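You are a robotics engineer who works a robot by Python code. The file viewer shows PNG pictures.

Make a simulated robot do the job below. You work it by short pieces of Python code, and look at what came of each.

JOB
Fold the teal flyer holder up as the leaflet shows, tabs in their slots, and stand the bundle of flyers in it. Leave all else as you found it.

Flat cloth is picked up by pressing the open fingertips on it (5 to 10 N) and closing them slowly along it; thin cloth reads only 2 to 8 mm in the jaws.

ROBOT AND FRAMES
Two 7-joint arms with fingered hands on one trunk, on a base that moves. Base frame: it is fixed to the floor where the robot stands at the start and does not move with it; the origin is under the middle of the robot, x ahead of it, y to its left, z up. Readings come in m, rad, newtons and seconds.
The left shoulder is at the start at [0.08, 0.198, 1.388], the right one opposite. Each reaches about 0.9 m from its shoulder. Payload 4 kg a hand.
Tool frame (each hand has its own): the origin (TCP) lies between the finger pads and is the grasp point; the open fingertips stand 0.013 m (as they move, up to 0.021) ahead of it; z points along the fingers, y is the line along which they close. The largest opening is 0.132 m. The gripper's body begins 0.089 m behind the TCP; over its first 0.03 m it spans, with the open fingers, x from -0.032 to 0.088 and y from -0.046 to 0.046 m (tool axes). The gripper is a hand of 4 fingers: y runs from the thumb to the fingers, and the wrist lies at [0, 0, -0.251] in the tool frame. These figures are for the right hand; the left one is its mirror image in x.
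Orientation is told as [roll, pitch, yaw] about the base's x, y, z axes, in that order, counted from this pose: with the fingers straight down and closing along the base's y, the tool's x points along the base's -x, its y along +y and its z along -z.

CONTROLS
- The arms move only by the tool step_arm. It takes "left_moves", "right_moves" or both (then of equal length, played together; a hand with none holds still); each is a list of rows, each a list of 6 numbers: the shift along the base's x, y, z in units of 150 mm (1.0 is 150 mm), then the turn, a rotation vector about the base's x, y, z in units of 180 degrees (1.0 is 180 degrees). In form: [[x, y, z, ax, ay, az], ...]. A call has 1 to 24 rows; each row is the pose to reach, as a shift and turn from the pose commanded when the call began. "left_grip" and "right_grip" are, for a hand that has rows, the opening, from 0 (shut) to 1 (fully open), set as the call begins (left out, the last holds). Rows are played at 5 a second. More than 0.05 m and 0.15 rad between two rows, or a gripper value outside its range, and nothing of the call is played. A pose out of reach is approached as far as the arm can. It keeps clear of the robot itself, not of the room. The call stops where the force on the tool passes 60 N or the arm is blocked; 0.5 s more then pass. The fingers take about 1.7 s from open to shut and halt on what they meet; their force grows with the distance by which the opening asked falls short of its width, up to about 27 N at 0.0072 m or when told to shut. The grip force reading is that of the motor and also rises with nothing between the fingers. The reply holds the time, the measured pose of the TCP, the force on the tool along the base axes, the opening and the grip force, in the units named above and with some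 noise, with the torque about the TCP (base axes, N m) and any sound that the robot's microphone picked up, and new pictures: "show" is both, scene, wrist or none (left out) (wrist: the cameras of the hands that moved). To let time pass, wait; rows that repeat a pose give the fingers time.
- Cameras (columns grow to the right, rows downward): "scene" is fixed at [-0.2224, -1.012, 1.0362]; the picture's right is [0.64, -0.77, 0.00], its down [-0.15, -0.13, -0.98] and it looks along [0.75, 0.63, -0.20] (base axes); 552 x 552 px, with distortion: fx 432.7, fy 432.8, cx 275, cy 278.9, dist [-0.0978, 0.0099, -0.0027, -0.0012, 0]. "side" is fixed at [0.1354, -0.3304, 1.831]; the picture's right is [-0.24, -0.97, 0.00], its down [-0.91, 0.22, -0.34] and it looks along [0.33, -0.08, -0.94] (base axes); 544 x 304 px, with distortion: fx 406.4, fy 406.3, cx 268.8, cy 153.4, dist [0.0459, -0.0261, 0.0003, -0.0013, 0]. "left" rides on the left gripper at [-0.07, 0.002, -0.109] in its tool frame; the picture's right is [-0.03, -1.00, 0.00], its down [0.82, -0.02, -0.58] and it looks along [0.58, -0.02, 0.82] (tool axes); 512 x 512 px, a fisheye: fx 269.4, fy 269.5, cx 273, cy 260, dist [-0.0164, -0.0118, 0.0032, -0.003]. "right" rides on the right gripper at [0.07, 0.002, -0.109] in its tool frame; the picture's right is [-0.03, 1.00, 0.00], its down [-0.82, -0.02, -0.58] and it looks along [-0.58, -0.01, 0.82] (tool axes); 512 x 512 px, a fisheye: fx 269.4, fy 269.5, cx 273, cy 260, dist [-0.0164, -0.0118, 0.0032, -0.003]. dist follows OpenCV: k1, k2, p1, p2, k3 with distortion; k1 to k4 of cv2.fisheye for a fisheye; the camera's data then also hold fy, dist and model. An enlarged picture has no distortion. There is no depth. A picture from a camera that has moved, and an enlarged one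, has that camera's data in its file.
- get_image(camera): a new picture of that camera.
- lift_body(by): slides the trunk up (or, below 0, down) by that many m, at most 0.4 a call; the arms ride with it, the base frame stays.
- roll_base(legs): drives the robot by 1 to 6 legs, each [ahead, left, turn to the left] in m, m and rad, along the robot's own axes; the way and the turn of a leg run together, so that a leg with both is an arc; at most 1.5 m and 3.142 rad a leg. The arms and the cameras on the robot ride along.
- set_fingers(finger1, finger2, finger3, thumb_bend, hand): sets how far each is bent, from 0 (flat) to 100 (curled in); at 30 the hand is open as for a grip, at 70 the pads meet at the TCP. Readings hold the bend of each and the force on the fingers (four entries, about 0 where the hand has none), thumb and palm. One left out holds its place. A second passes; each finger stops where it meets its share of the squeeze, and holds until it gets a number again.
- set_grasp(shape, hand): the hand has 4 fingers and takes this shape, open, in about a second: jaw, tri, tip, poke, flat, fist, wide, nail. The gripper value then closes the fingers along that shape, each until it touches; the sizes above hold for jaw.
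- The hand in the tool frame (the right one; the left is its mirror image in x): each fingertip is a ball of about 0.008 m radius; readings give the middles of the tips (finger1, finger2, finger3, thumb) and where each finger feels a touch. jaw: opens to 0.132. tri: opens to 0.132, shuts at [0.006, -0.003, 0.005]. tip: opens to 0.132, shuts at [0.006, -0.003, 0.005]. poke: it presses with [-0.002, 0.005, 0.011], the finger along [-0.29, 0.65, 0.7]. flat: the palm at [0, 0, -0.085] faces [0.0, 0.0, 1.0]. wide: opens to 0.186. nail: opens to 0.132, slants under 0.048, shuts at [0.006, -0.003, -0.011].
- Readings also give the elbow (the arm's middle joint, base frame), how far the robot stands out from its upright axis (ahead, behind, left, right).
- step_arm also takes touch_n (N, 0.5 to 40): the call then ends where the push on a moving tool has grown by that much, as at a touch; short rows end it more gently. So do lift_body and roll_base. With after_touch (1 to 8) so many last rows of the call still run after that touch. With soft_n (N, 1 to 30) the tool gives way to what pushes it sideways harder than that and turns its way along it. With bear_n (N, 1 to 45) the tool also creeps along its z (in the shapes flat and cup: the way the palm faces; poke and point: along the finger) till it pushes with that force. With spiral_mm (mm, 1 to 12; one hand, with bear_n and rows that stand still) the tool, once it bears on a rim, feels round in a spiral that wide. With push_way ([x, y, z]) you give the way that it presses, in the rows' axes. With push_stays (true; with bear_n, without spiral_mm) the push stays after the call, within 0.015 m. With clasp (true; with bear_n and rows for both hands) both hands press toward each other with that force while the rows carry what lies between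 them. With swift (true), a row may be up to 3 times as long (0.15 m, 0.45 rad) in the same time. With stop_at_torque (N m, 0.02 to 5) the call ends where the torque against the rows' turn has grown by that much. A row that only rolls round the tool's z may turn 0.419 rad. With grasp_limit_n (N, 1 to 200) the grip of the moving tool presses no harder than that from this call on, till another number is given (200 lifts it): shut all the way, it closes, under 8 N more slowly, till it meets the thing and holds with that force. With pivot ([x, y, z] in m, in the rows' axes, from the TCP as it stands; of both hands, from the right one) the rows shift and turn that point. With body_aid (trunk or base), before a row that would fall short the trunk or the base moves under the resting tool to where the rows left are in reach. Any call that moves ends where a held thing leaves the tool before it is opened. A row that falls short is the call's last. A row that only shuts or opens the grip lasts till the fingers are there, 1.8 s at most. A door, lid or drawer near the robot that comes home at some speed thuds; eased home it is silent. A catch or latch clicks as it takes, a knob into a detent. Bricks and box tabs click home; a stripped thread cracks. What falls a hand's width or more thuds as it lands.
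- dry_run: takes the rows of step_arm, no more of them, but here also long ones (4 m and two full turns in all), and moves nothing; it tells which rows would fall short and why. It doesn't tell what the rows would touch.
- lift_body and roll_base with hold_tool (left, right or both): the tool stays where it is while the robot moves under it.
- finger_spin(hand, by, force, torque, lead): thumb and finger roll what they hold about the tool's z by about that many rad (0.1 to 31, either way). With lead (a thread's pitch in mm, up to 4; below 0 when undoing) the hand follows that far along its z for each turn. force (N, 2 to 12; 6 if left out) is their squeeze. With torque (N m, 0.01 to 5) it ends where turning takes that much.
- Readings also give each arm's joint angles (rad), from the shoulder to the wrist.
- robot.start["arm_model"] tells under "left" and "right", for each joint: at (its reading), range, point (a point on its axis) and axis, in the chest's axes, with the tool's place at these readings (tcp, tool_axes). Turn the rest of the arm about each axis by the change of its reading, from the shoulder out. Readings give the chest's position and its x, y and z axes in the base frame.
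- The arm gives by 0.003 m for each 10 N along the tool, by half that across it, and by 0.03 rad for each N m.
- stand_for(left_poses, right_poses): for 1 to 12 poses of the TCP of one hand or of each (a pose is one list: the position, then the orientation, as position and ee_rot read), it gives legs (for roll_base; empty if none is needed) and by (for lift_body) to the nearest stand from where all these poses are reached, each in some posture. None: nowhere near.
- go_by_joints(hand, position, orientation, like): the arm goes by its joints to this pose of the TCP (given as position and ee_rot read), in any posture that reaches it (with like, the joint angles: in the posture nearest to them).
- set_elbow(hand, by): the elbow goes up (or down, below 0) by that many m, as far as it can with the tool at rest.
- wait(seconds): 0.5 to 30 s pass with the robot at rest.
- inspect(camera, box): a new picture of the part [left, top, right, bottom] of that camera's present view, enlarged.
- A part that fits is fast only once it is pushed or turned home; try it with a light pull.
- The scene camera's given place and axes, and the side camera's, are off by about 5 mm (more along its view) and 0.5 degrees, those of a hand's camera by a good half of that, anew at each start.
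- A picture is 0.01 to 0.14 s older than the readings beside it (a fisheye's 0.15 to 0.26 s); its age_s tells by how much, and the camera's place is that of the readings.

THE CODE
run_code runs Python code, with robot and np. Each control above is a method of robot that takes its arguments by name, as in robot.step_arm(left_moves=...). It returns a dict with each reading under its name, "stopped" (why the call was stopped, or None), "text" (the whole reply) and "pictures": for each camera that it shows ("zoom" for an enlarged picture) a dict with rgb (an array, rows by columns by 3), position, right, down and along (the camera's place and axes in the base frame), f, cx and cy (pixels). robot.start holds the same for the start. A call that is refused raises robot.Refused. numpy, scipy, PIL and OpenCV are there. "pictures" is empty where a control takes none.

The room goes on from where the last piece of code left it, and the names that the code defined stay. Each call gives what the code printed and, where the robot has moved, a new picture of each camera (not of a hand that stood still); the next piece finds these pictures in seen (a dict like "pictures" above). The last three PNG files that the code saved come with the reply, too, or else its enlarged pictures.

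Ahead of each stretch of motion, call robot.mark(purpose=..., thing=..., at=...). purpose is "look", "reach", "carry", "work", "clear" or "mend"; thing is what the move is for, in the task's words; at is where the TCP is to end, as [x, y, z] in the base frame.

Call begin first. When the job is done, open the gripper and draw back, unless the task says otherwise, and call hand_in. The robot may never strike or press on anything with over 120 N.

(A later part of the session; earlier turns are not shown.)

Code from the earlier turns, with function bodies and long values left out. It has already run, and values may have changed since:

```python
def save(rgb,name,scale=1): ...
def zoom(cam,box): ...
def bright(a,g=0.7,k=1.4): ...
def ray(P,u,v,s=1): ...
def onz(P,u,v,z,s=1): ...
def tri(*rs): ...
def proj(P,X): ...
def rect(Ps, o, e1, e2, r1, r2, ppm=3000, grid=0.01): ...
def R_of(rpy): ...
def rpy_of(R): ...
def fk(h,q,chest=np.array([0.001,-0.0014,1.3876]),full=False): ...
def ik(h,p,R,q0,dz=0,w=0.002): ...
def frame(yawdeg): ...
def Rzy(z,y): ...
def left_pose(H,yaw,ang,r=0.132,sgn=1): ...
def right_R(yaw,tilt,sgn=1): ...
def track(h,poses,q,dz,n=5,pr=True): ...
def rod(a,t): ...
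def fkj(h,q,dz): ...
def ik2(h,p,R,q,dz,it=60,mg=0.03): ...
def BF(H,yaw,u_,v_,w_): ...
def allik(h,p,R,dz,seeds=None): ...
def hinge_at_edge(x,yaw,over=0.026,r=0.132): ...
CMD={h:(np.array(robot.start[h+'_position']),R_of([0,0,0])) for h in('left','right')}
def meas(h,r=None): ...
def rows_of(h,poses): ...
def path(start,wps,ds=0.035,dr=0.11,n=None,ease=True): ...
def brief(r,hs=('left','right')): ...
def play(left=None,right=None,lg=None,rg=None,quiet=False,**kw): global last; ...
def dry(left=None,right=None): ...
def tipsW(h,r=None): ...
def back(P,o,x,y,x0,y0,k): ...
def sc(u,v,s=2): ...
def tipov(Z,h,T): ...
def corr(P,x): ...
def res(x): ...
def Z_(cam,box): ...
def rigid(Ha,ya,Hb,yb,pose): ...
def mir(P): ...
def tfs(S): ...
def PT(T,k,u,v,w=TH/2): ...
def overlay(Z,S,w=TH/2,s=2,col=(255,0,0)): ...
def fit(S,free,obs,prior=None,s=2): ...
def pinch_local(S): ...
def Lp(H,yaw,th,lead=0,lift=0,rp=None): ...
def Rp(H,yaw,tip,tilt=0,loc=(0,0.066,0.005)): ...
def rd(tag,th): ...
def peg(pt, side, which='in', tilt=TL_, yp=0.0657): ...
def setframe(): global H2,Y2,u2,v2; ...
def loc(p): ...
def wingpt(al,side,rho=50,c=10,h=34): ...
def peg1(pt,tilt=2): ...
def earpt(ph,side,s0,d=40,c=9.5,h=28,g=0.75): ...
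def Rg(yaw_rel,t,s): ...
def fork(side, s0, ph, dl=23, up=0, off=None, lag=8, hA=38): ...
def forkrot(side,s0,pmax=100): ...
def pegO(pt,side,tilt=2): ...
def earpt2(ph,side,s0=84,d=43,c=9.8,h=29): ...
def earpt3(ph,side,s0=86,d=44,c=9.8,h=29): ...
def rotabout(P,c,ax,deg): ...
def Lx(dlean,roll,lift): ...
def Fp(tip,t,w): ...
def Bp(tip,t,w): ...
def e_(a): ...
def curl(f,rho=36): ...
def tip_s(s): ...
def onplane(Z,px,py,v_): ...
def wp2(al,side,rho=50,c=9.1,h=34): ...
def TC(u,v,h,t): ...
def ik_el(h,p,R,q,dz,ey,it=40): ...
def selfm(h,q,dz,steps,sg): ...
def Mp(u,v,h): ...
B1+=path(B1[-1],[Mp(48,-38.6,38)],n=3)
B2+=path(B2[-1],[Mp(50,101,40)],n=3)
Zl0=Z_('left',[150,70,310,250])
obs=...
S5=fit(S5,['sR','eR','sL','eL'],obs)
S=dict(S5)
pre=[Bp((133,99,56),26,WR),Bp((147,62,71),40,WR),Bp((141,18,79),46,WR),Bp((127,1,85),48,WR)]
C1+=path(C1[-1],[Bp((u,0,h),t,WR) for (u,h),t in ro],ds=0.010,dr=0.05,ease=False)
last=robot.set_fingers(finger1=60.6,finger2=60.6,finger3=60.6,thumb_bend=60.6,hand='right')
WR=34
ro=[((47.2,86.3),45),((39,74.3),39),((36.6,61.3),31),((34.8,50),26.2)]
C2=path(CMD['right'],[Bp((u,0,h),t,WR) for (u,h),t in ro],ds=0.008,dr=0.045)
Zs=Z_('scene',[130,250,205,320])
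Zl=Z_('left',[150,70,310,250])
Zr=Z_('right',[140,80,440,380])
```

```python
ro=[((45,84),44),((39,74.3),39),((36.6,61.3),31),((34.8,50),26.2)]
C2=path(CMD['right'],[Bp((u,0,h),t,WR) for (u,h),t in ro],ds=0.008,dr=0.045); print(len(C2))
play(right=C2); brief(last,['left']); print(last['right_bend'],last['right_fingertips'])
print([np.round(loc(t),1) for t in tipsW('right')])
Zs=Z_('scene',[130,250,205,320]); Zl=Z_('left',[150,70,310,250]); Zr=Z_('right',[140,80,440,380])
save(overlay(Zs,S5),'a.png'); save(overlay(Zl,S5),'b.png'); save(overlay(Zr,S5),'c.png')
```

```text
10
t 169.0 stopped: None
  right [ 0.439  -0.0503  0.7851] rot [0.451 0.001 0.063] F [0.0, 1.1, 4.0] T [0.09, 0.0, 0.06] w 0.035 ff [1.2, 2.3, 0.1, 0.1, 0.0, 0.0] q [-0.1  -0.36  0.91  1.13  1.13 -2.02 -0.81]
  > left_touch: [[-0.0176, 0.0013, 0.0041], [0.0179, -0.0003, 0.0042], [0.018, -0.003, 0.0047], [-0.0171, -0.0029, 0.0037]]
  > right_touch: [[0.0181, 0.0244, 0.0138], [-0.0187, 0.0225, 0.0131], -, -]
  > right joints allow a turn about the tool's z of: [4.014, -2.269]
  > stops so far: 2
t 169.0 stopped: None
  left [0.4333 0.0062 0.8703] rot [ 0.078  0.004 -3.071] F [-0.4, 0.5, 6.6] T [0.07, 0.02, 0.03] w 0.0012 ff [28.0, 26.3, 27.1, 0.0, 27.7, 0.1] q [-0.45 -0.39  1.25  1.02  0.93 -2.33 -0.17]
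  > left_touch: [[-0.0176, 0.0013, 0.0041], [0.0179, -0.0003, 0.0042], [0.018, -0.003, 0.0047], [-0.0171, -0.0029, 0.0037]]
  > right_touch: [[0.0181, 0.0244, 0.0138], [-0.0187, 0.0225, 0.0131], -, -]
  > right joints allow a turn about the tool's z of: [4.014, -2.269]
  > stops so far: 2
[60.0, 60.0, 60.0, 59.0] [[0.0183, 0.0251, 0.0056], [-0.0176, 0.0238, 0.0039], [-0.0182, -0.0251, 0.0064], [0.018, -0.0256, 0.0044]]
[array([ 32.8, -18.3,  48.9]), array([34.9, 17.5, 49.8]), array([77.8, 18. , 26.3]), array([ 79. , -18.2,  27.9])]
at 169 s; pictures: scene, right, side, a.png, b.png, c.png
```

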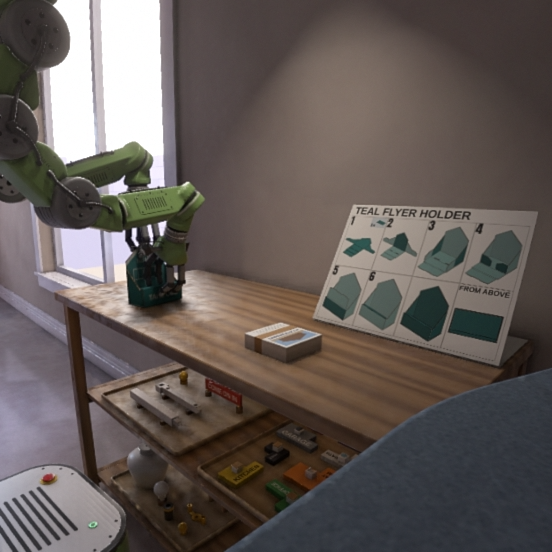

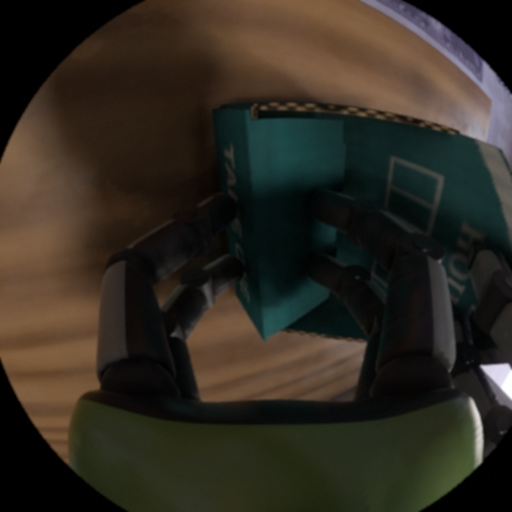

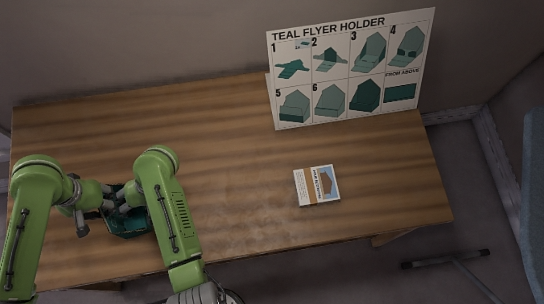

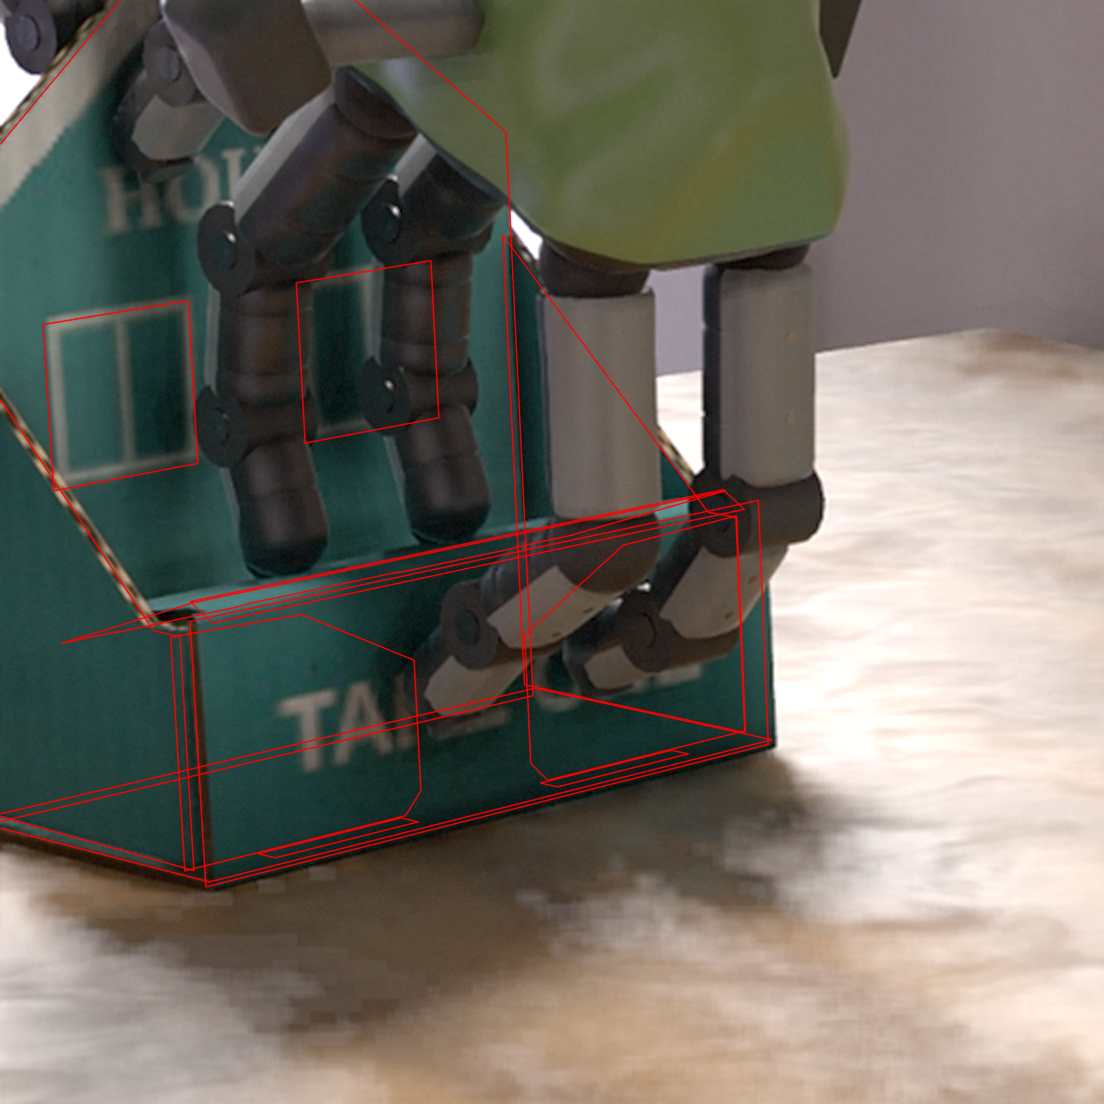

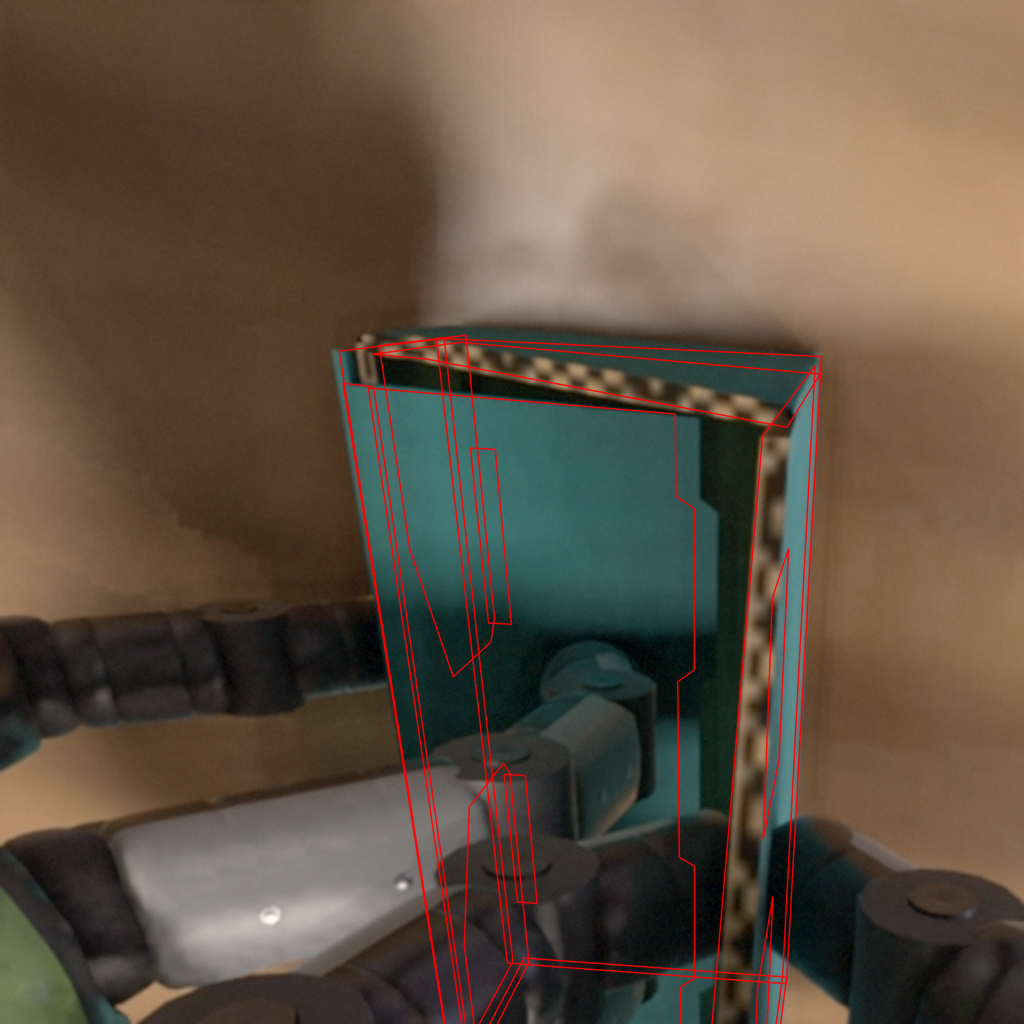

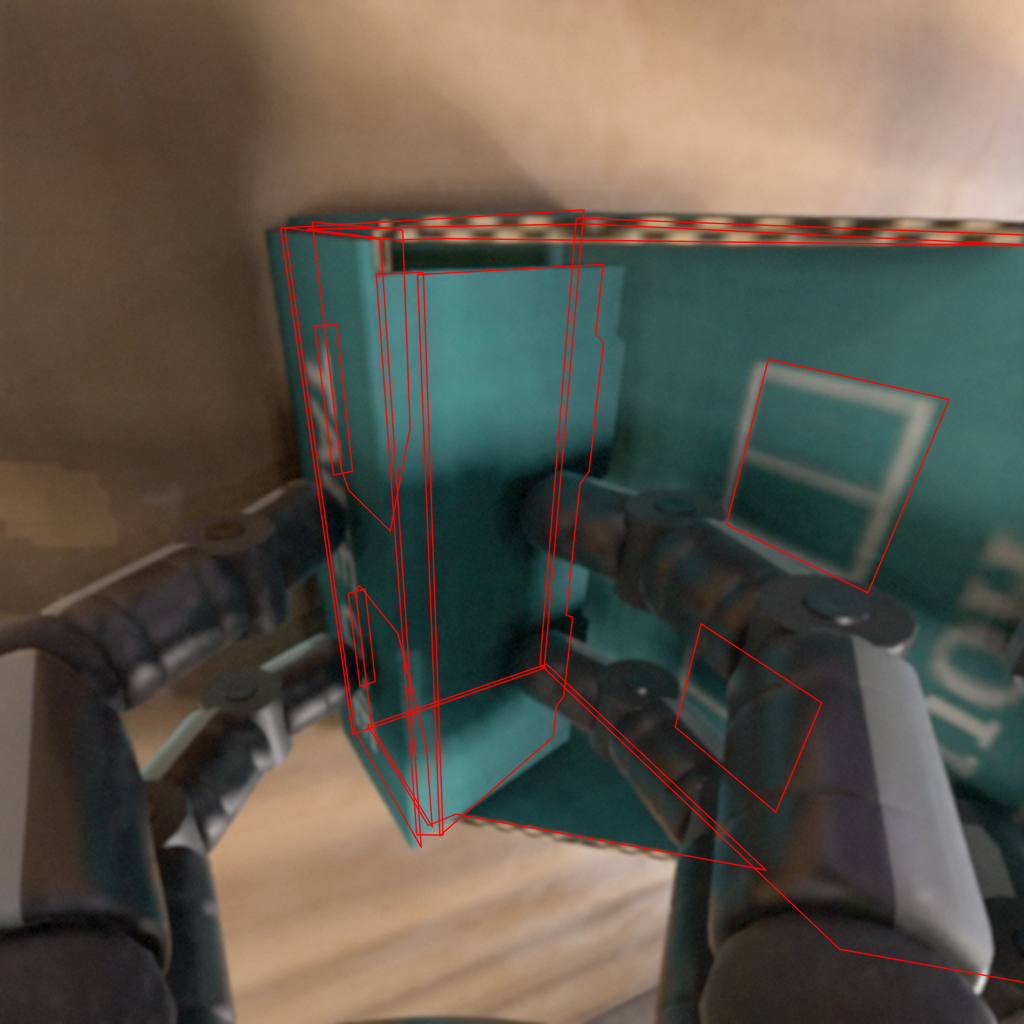

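```python
obs=[(Zl,'inner',(170.6,-58.4,-1.1),(700,419)),(Zl,'inner',(173.6,-45,-1.1),(717,514)),(Zl,'front',(118.4,-65.3,-1.1),(333,351)),(Zl,'base',(0,-65.3),(818,358)),(Zl,'back',(-114,-63.8,0),(773,436)),
(Zr,'inner',(170.6,-58.4,-1.1),(625,266)),(Zr,'front',(70,-65.3,-1.1),(267,229)),(Zr,'front',(118.4,65.3,-1.1),(417,848)),(Zr,'inner',(170.6,58.4,-1.1),(570,738)),
(Zs,'front',(70,-65.3,-1.1),(213,888)),(Zs,'front',(70,65.3,-1.1),(776,745)),(Zs,'front',(118.4,-65.3,0),(196,620))]
for pr in ({'strip':(90,30)},):
    S6=fit(S5,['x','y','yaw','back','front','strip','inner'],obs,prior=pr)
T=tfs(S6)
for k,a,b in [('base',0,0),('base',70,0),('front',118.4,0),('strip',125,0),('inner',173.6,0)]: print(k,a,np.round(loc(PT(T,k,a,b,0)),1))
Zz=Z_('left',[190,115,230,155]); Zy=Z_('right',[235,135,285,185])
save(overlay(Zz,S6),'a.png'); save(overlay(Zy,S6),'b.png'); save(overlay(Z_('scene',[135,280,160,305]),S6),'c.png')
```

```text
{'x': 0.4355, 'y': 0.0071, 'yaw': -86.1, 'back': 89.8, 'front': 92.1, 'strip': 95.3, 'inner': 5.0} res mm [-0.6 -0.2 -0.4 -0.1 -0.   0.3 -0.  -0.2 -0.   0.2  0.5 -0.2  0.7  0.2  0.3  0.1 -0.3 -0.1  0.6  0.1  0.4  0.1 -1.   0.1  0.2]
base 0 [0.4 0.2 0. ]
base 70 [70.4  0.3 -0.1]
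front 118.4 [68.7  0.3 48.3]
strip 125 [62.1  0.3 47.5]
inner 173.6 [14.7  0.2 37. ]
at 169 s; pictures: a.png, b.png, c.png
```

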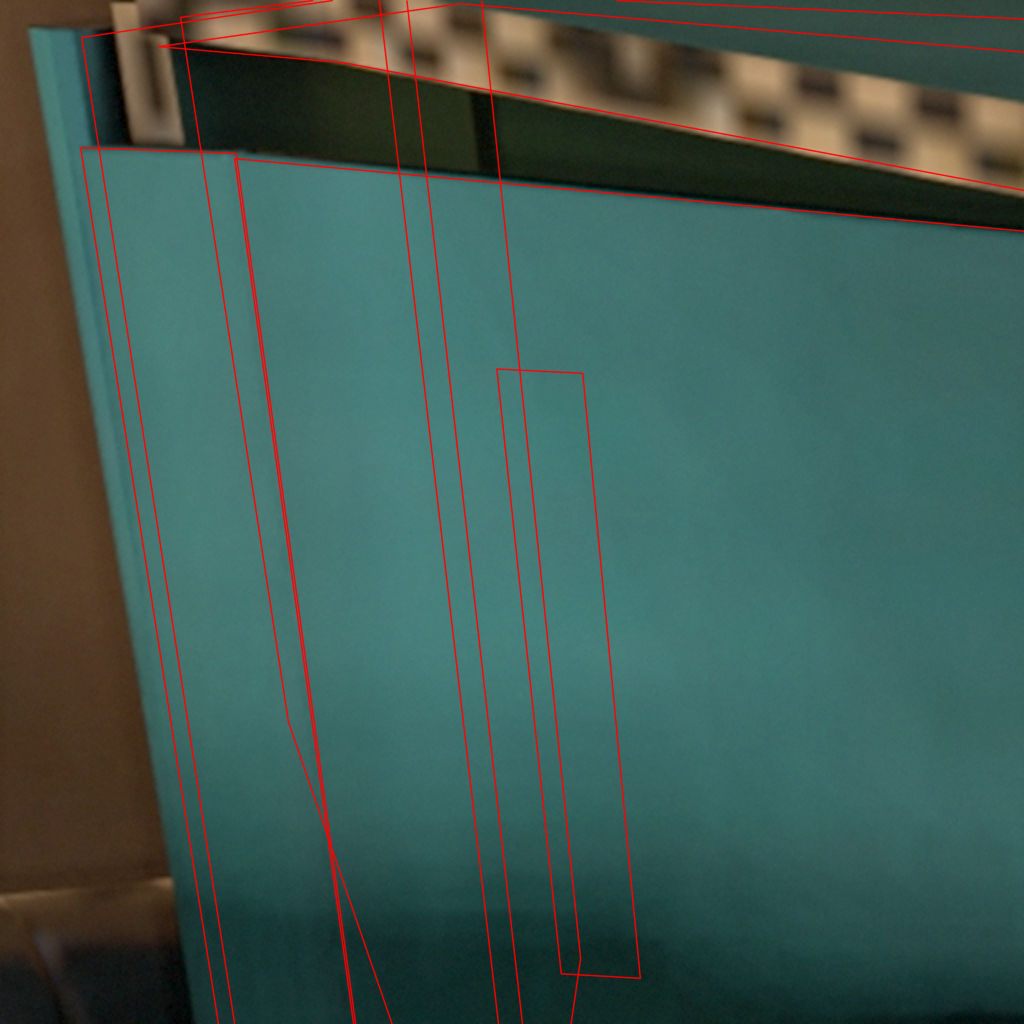

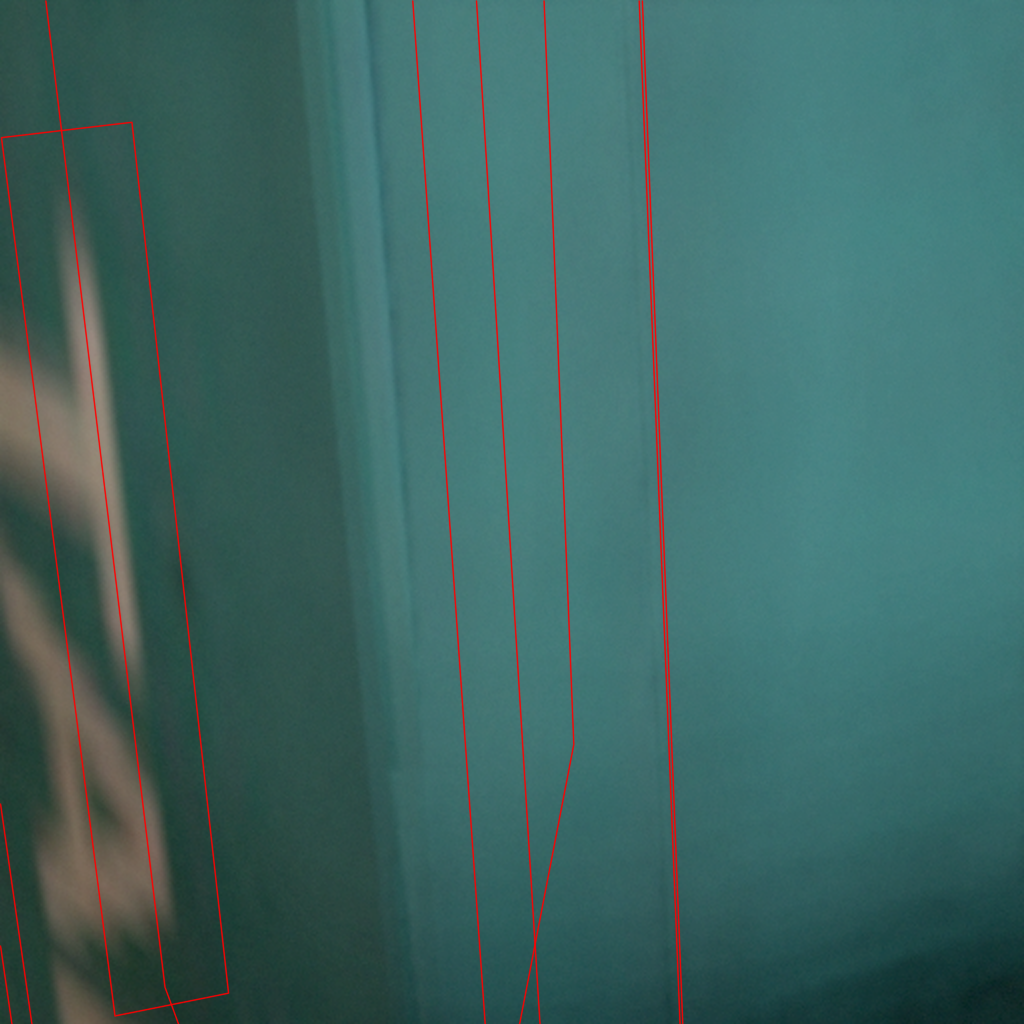

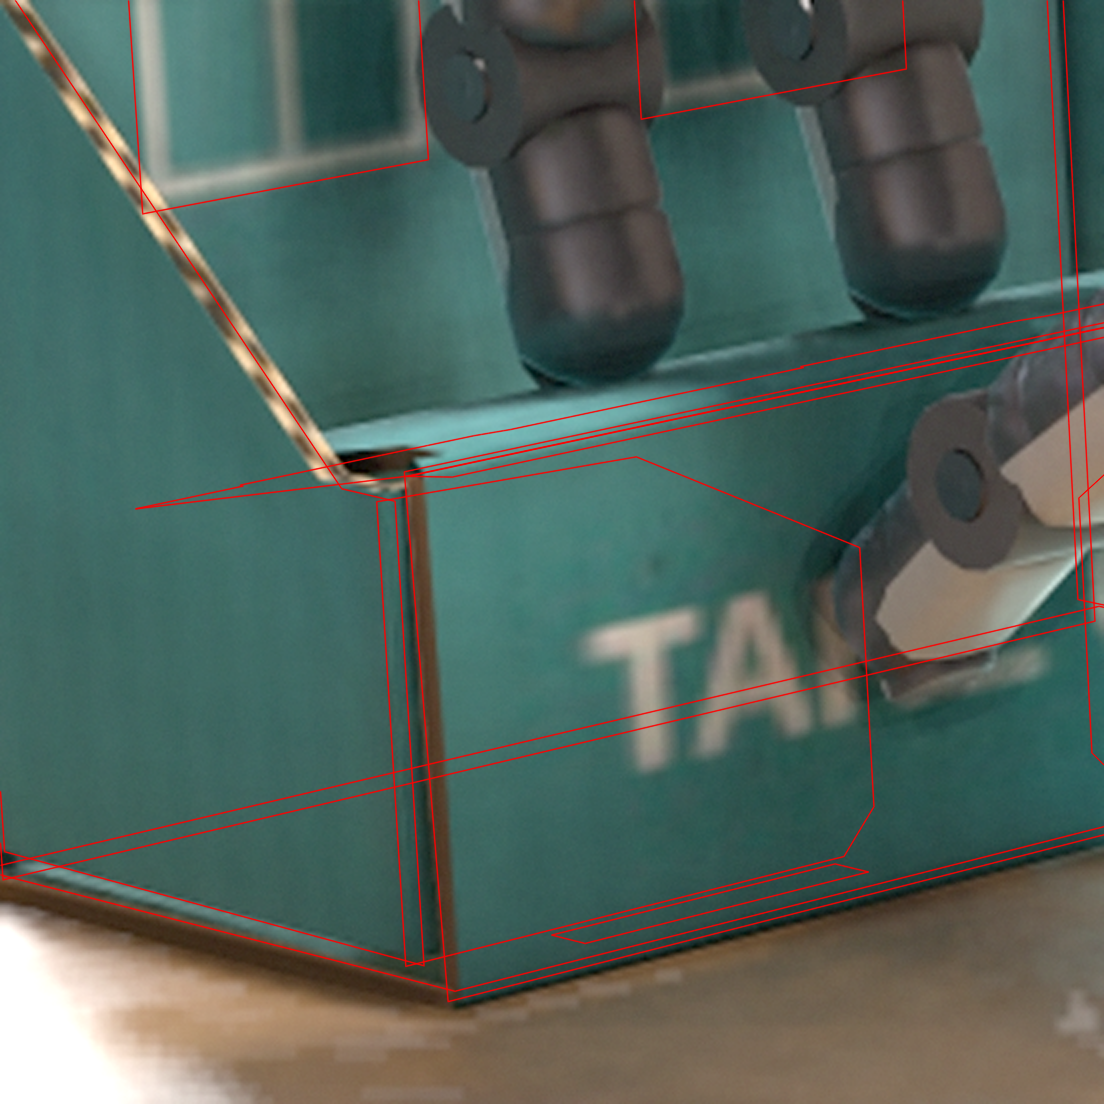

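```python
ro=[((33.3,41.5),22),((32.3,32.3),19)]
C3=path(CMD['right'],[Bp((u,0,h),t,WR) for (u,h),t in ro],ds=0.005,dr=0.035); print(len(C3)); dry(None,C3)
robot.mark(purpose='work',thing='inner wall of the teal flyer holder',at=[float(x) for x in C3[-1][0]])
play(right=C3); brief(last,['left']); print(last['right_bend'],last['right_fingertips'])
print([np.round(loc(t),1) for t in tipsW('right')])
S6.update(strip=115,inner=12)
Zs=Z_('scene',[130,250,205,320]); Zl=Z_('left',[150,70,310,250]); Zr=Z_('right',[160,80,420,380])
save(overlay(Zs,S6),'a.png'); save(overlay(Zl,S6),'b.png'); save(overlay(Zr,S6),'c.png')
```

```text
5
every row is in reach
right fingertips at the last pose, as now bent (base frame): [[0.418, -0.025, 0.774], [0.454, -0.024, 0.775], [0.457, -0.07, 0.757], [0.421, -0.072, 0.758]]
t 169.9 stopped: stopped in row 2 (right hand): the held thing left the tool; the commanded pose is now the measured one
  right [ 0.4393 -0.0512  0.7866] rot [ 0.451 -0.001  0.063] F [-0.7, 1.0, 2.4] T [0.1, -0.04, -0.01] w 0.0342 ff [0.0, 2.5, 0.0, 0.0, 0.1, 0.1] q [-0.1  -0.36  0.91  1.13  1.13 -2.03 -0.81]
  > left_touch: [[-0.0174, 0.0005, 0.0041], [0.0185, -0.0002, 0.0039], [0.0175, -0.0032, 0.0048], [-0.0174, -0.003, 0.0047]]
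  > right_touch: [-, [-0.018, 0.0246, 0.0146], -, -]
  > right joints allow a turn about the tool's z of: [4.014, -2.269]
  > stops so far: 2
  > stopped in row 2 (right hand): the held thing left the tool; the commanded pose is now the measured one
t 169.9 stopped: stopped in row 2 (right hand): the held thing left the tool; the commanded pose is now the measured one
  left [0.4333 0.0059 0.8703] rot [ 0.078  0.004 -3.071] F [-0.1, 0.1, 7.3] T [0.08, 0.02, -0.02] w 0.0012 ff [27.8, 26.2, 27.1, 0.0, 27.5, 0.0] q [-0.46 -0.39  1.26  1.02  0.93 -2.33 -0.17]
  > left_touch: [[-0.0174, 0.0005, 0.0041], [0.0185, -0.0002, 0.0039], [0.0175, -0.0032, 0.0048], [-0.0174, -0.003, 0.0047]]
  > right_touch: [-, [-0.018, 0.0246, 0.0146], -, -]
  > right joints allow a turn about the tool's z of: [4.014, -2.269]
  > stops so far: 2
  > stopped in row 2 (right hand): the held thing left the tool; the commanded pose is now the measured one
[60.0, 60.0, 60.0, 59.0] [[0.018, 0.0238, 0.0053], [-0.0183, 0.0241, 0.0062], [-0.0182, -0.0251, 0.0064], [0.018, -0.0256, 0.0044]]
[array([ 35. , -17.8,  50.1]), array([34.5, 18.5, 49.4]), array([78.7, 18.3, 27.8]), array([ 79.9, -18. ,  29.4])]
at 170 s; pictures: scene, side, a.png, b.png, c.png
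```

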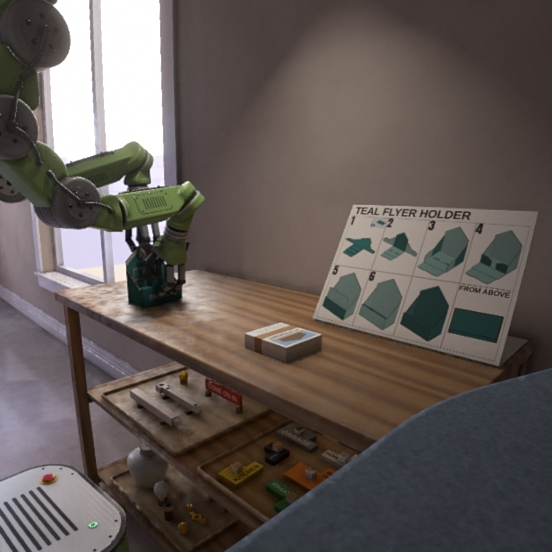

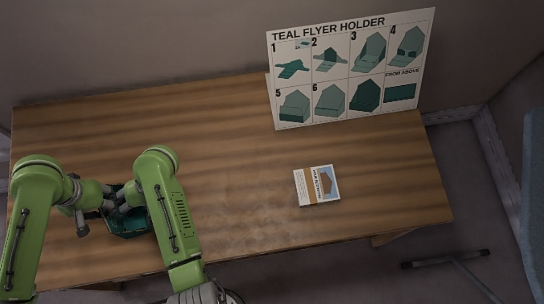

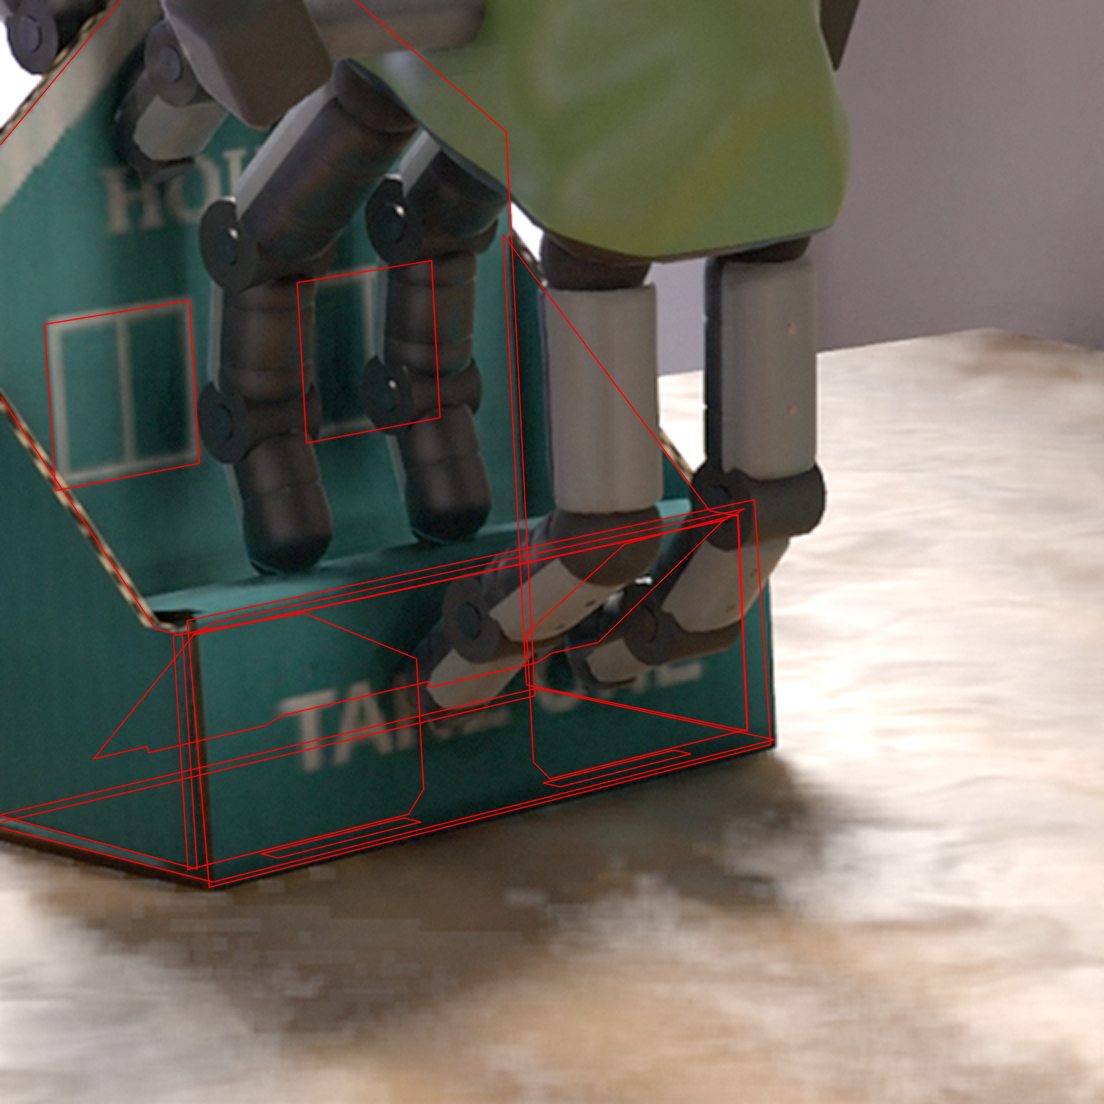

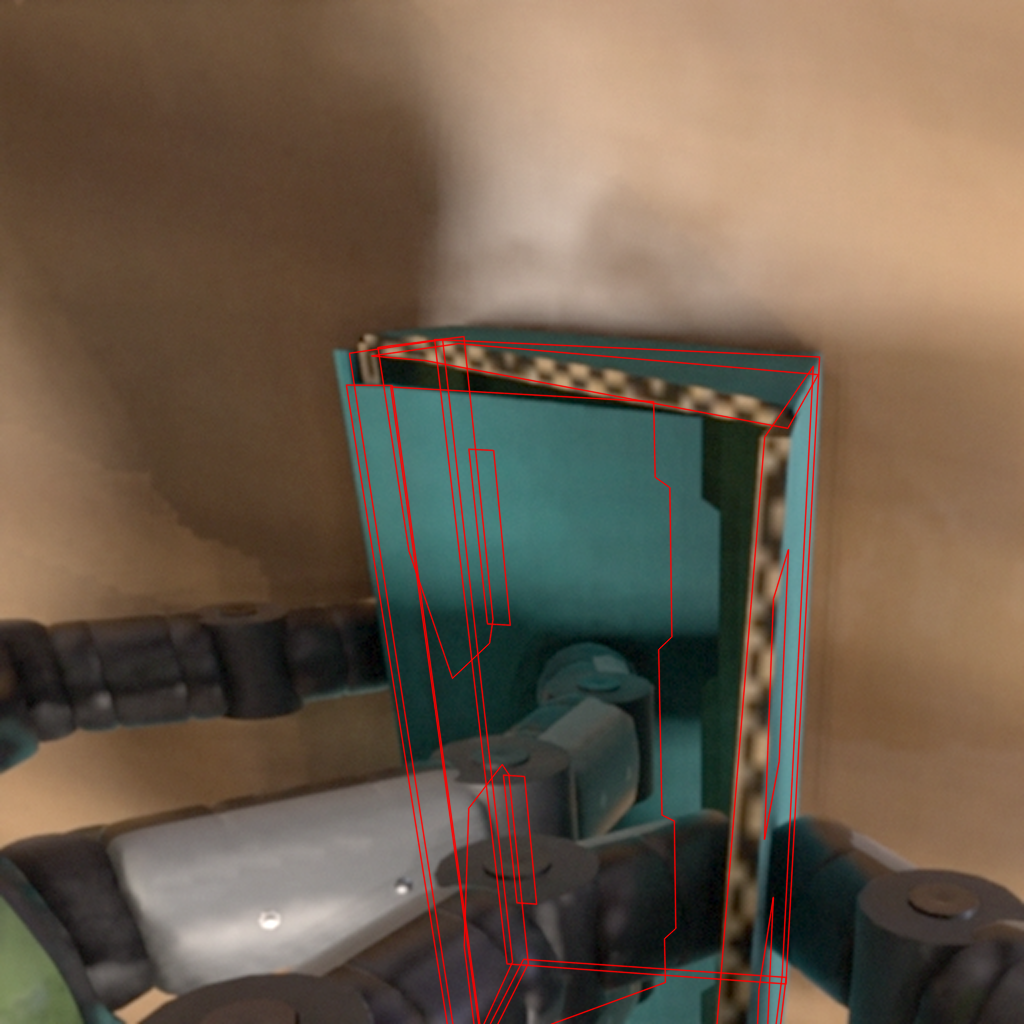

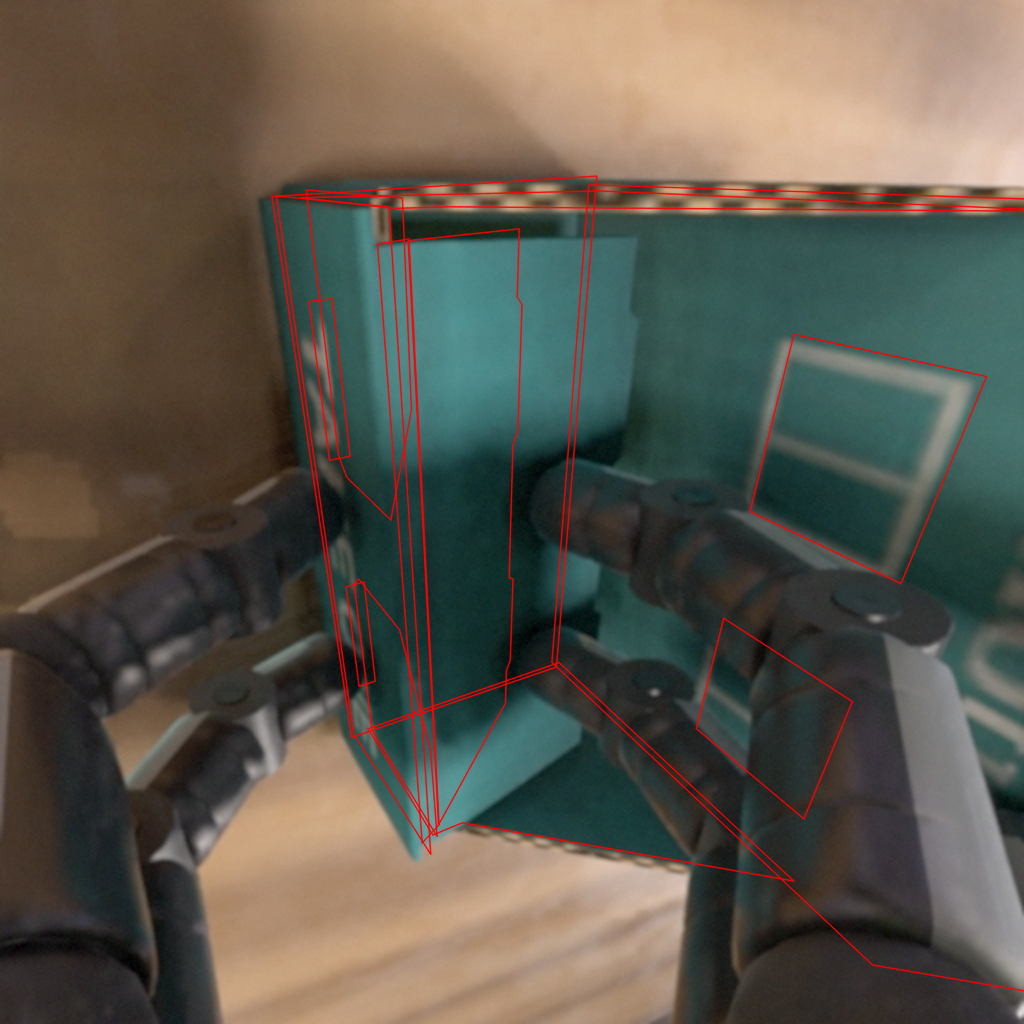

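```python
C3=path(CMD['right'],[Bp((u,0,h),t,WR) for (u,h),t in ro],ds=0.005,dr=0.035); print(len(C3))
play(right=C3); brief(last,['left']); print(last['right_bend'],last['right_fingertips'])
print([np.round(loc(t),1) for t in tipsW('right')])
Zs=Z_('scene',[130,250,205,320]); Zl=Z_('left',[150,70,310,250]); Zr=Z_('right',[160,80,420,380])
save(overlay(Zs,S6),'a.png'); save(overlay(Zl,S6),'b.png'); save(overlay(Zr,S6),'c.png')
```

```text
5
t 171.5 stopped: None
  right [ 0.4392 -0.0491  0.7724] rot [0.336 0.002 0.064] F [0.3, 0.5, 4.5] T [0.11, -0.03, -0.02] w 0.0339 ff [1.3, 3.0, 0.0, 0.1, 0.1, 0.1] q [-0.18 -0.34  0.89  1.12  1.   -2.   -0.77]
  > left_touch: [[-0.0184, -0.0008, 0.0041], [0.0183, 0.0, 0.0043], [0.0178, -0.0032, 0.0054], [-0.0181, -0.0013, 0.0048]]
  > right_touch: [[0.0178, 0.0173, 0.0076], [-0.018, 0.0191, 0.0091], -, -]
  > right joints allow a turn about the tool's z of: [4.014, -2.269]
  > stops so far: 2
t 171.5 stopped: None
  left [0.4332 0.0066 0.8705] rot [ 0.079  0.007 -3.069] F [1.2, -1.1, 5.9] T [0.08, 0.04, 0.02] w 0.0012 ff [28.3, 26.5, 26.7, 0.0, 27.1, 0.1] q [-0.46 -0.39  1.25  1.02  0.93 -2.33 -0.17]
  > left_touch: [[-0.0184, -0.0008, 0.0041], [0.0183, 0.0, 0.0043], [0.0178, -0.0032, 0.0054], [-0.0181, -0.0013, 0.0048]]
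  > right_touch: [[0.0178, 0.0173, 0.0076], [-0.018, 0.0191, 0.0091], -, -]
  > right joints allow a turn about the tool's z of: [4.014, -2.269]
  > stops so far: 2
[61.0, 60.0, 60.0, 59.0] [[0.0182, 0.0241, 0.0045], [-0.0178, 0.0242, 0.0049], [-0.0182, -0.0251, 0.0064], [0.018, -0.0256, 0.0044]]
[array([ 32.5, -18. ,  34. ]), array([32.3, 18. , 33.6]), array([78.4, 18.3, 15.9]), array([ 79.4, -17.9,  17.7])]
at 172 s; pictures: scene, right, side, a.png, b.png, c.png
```

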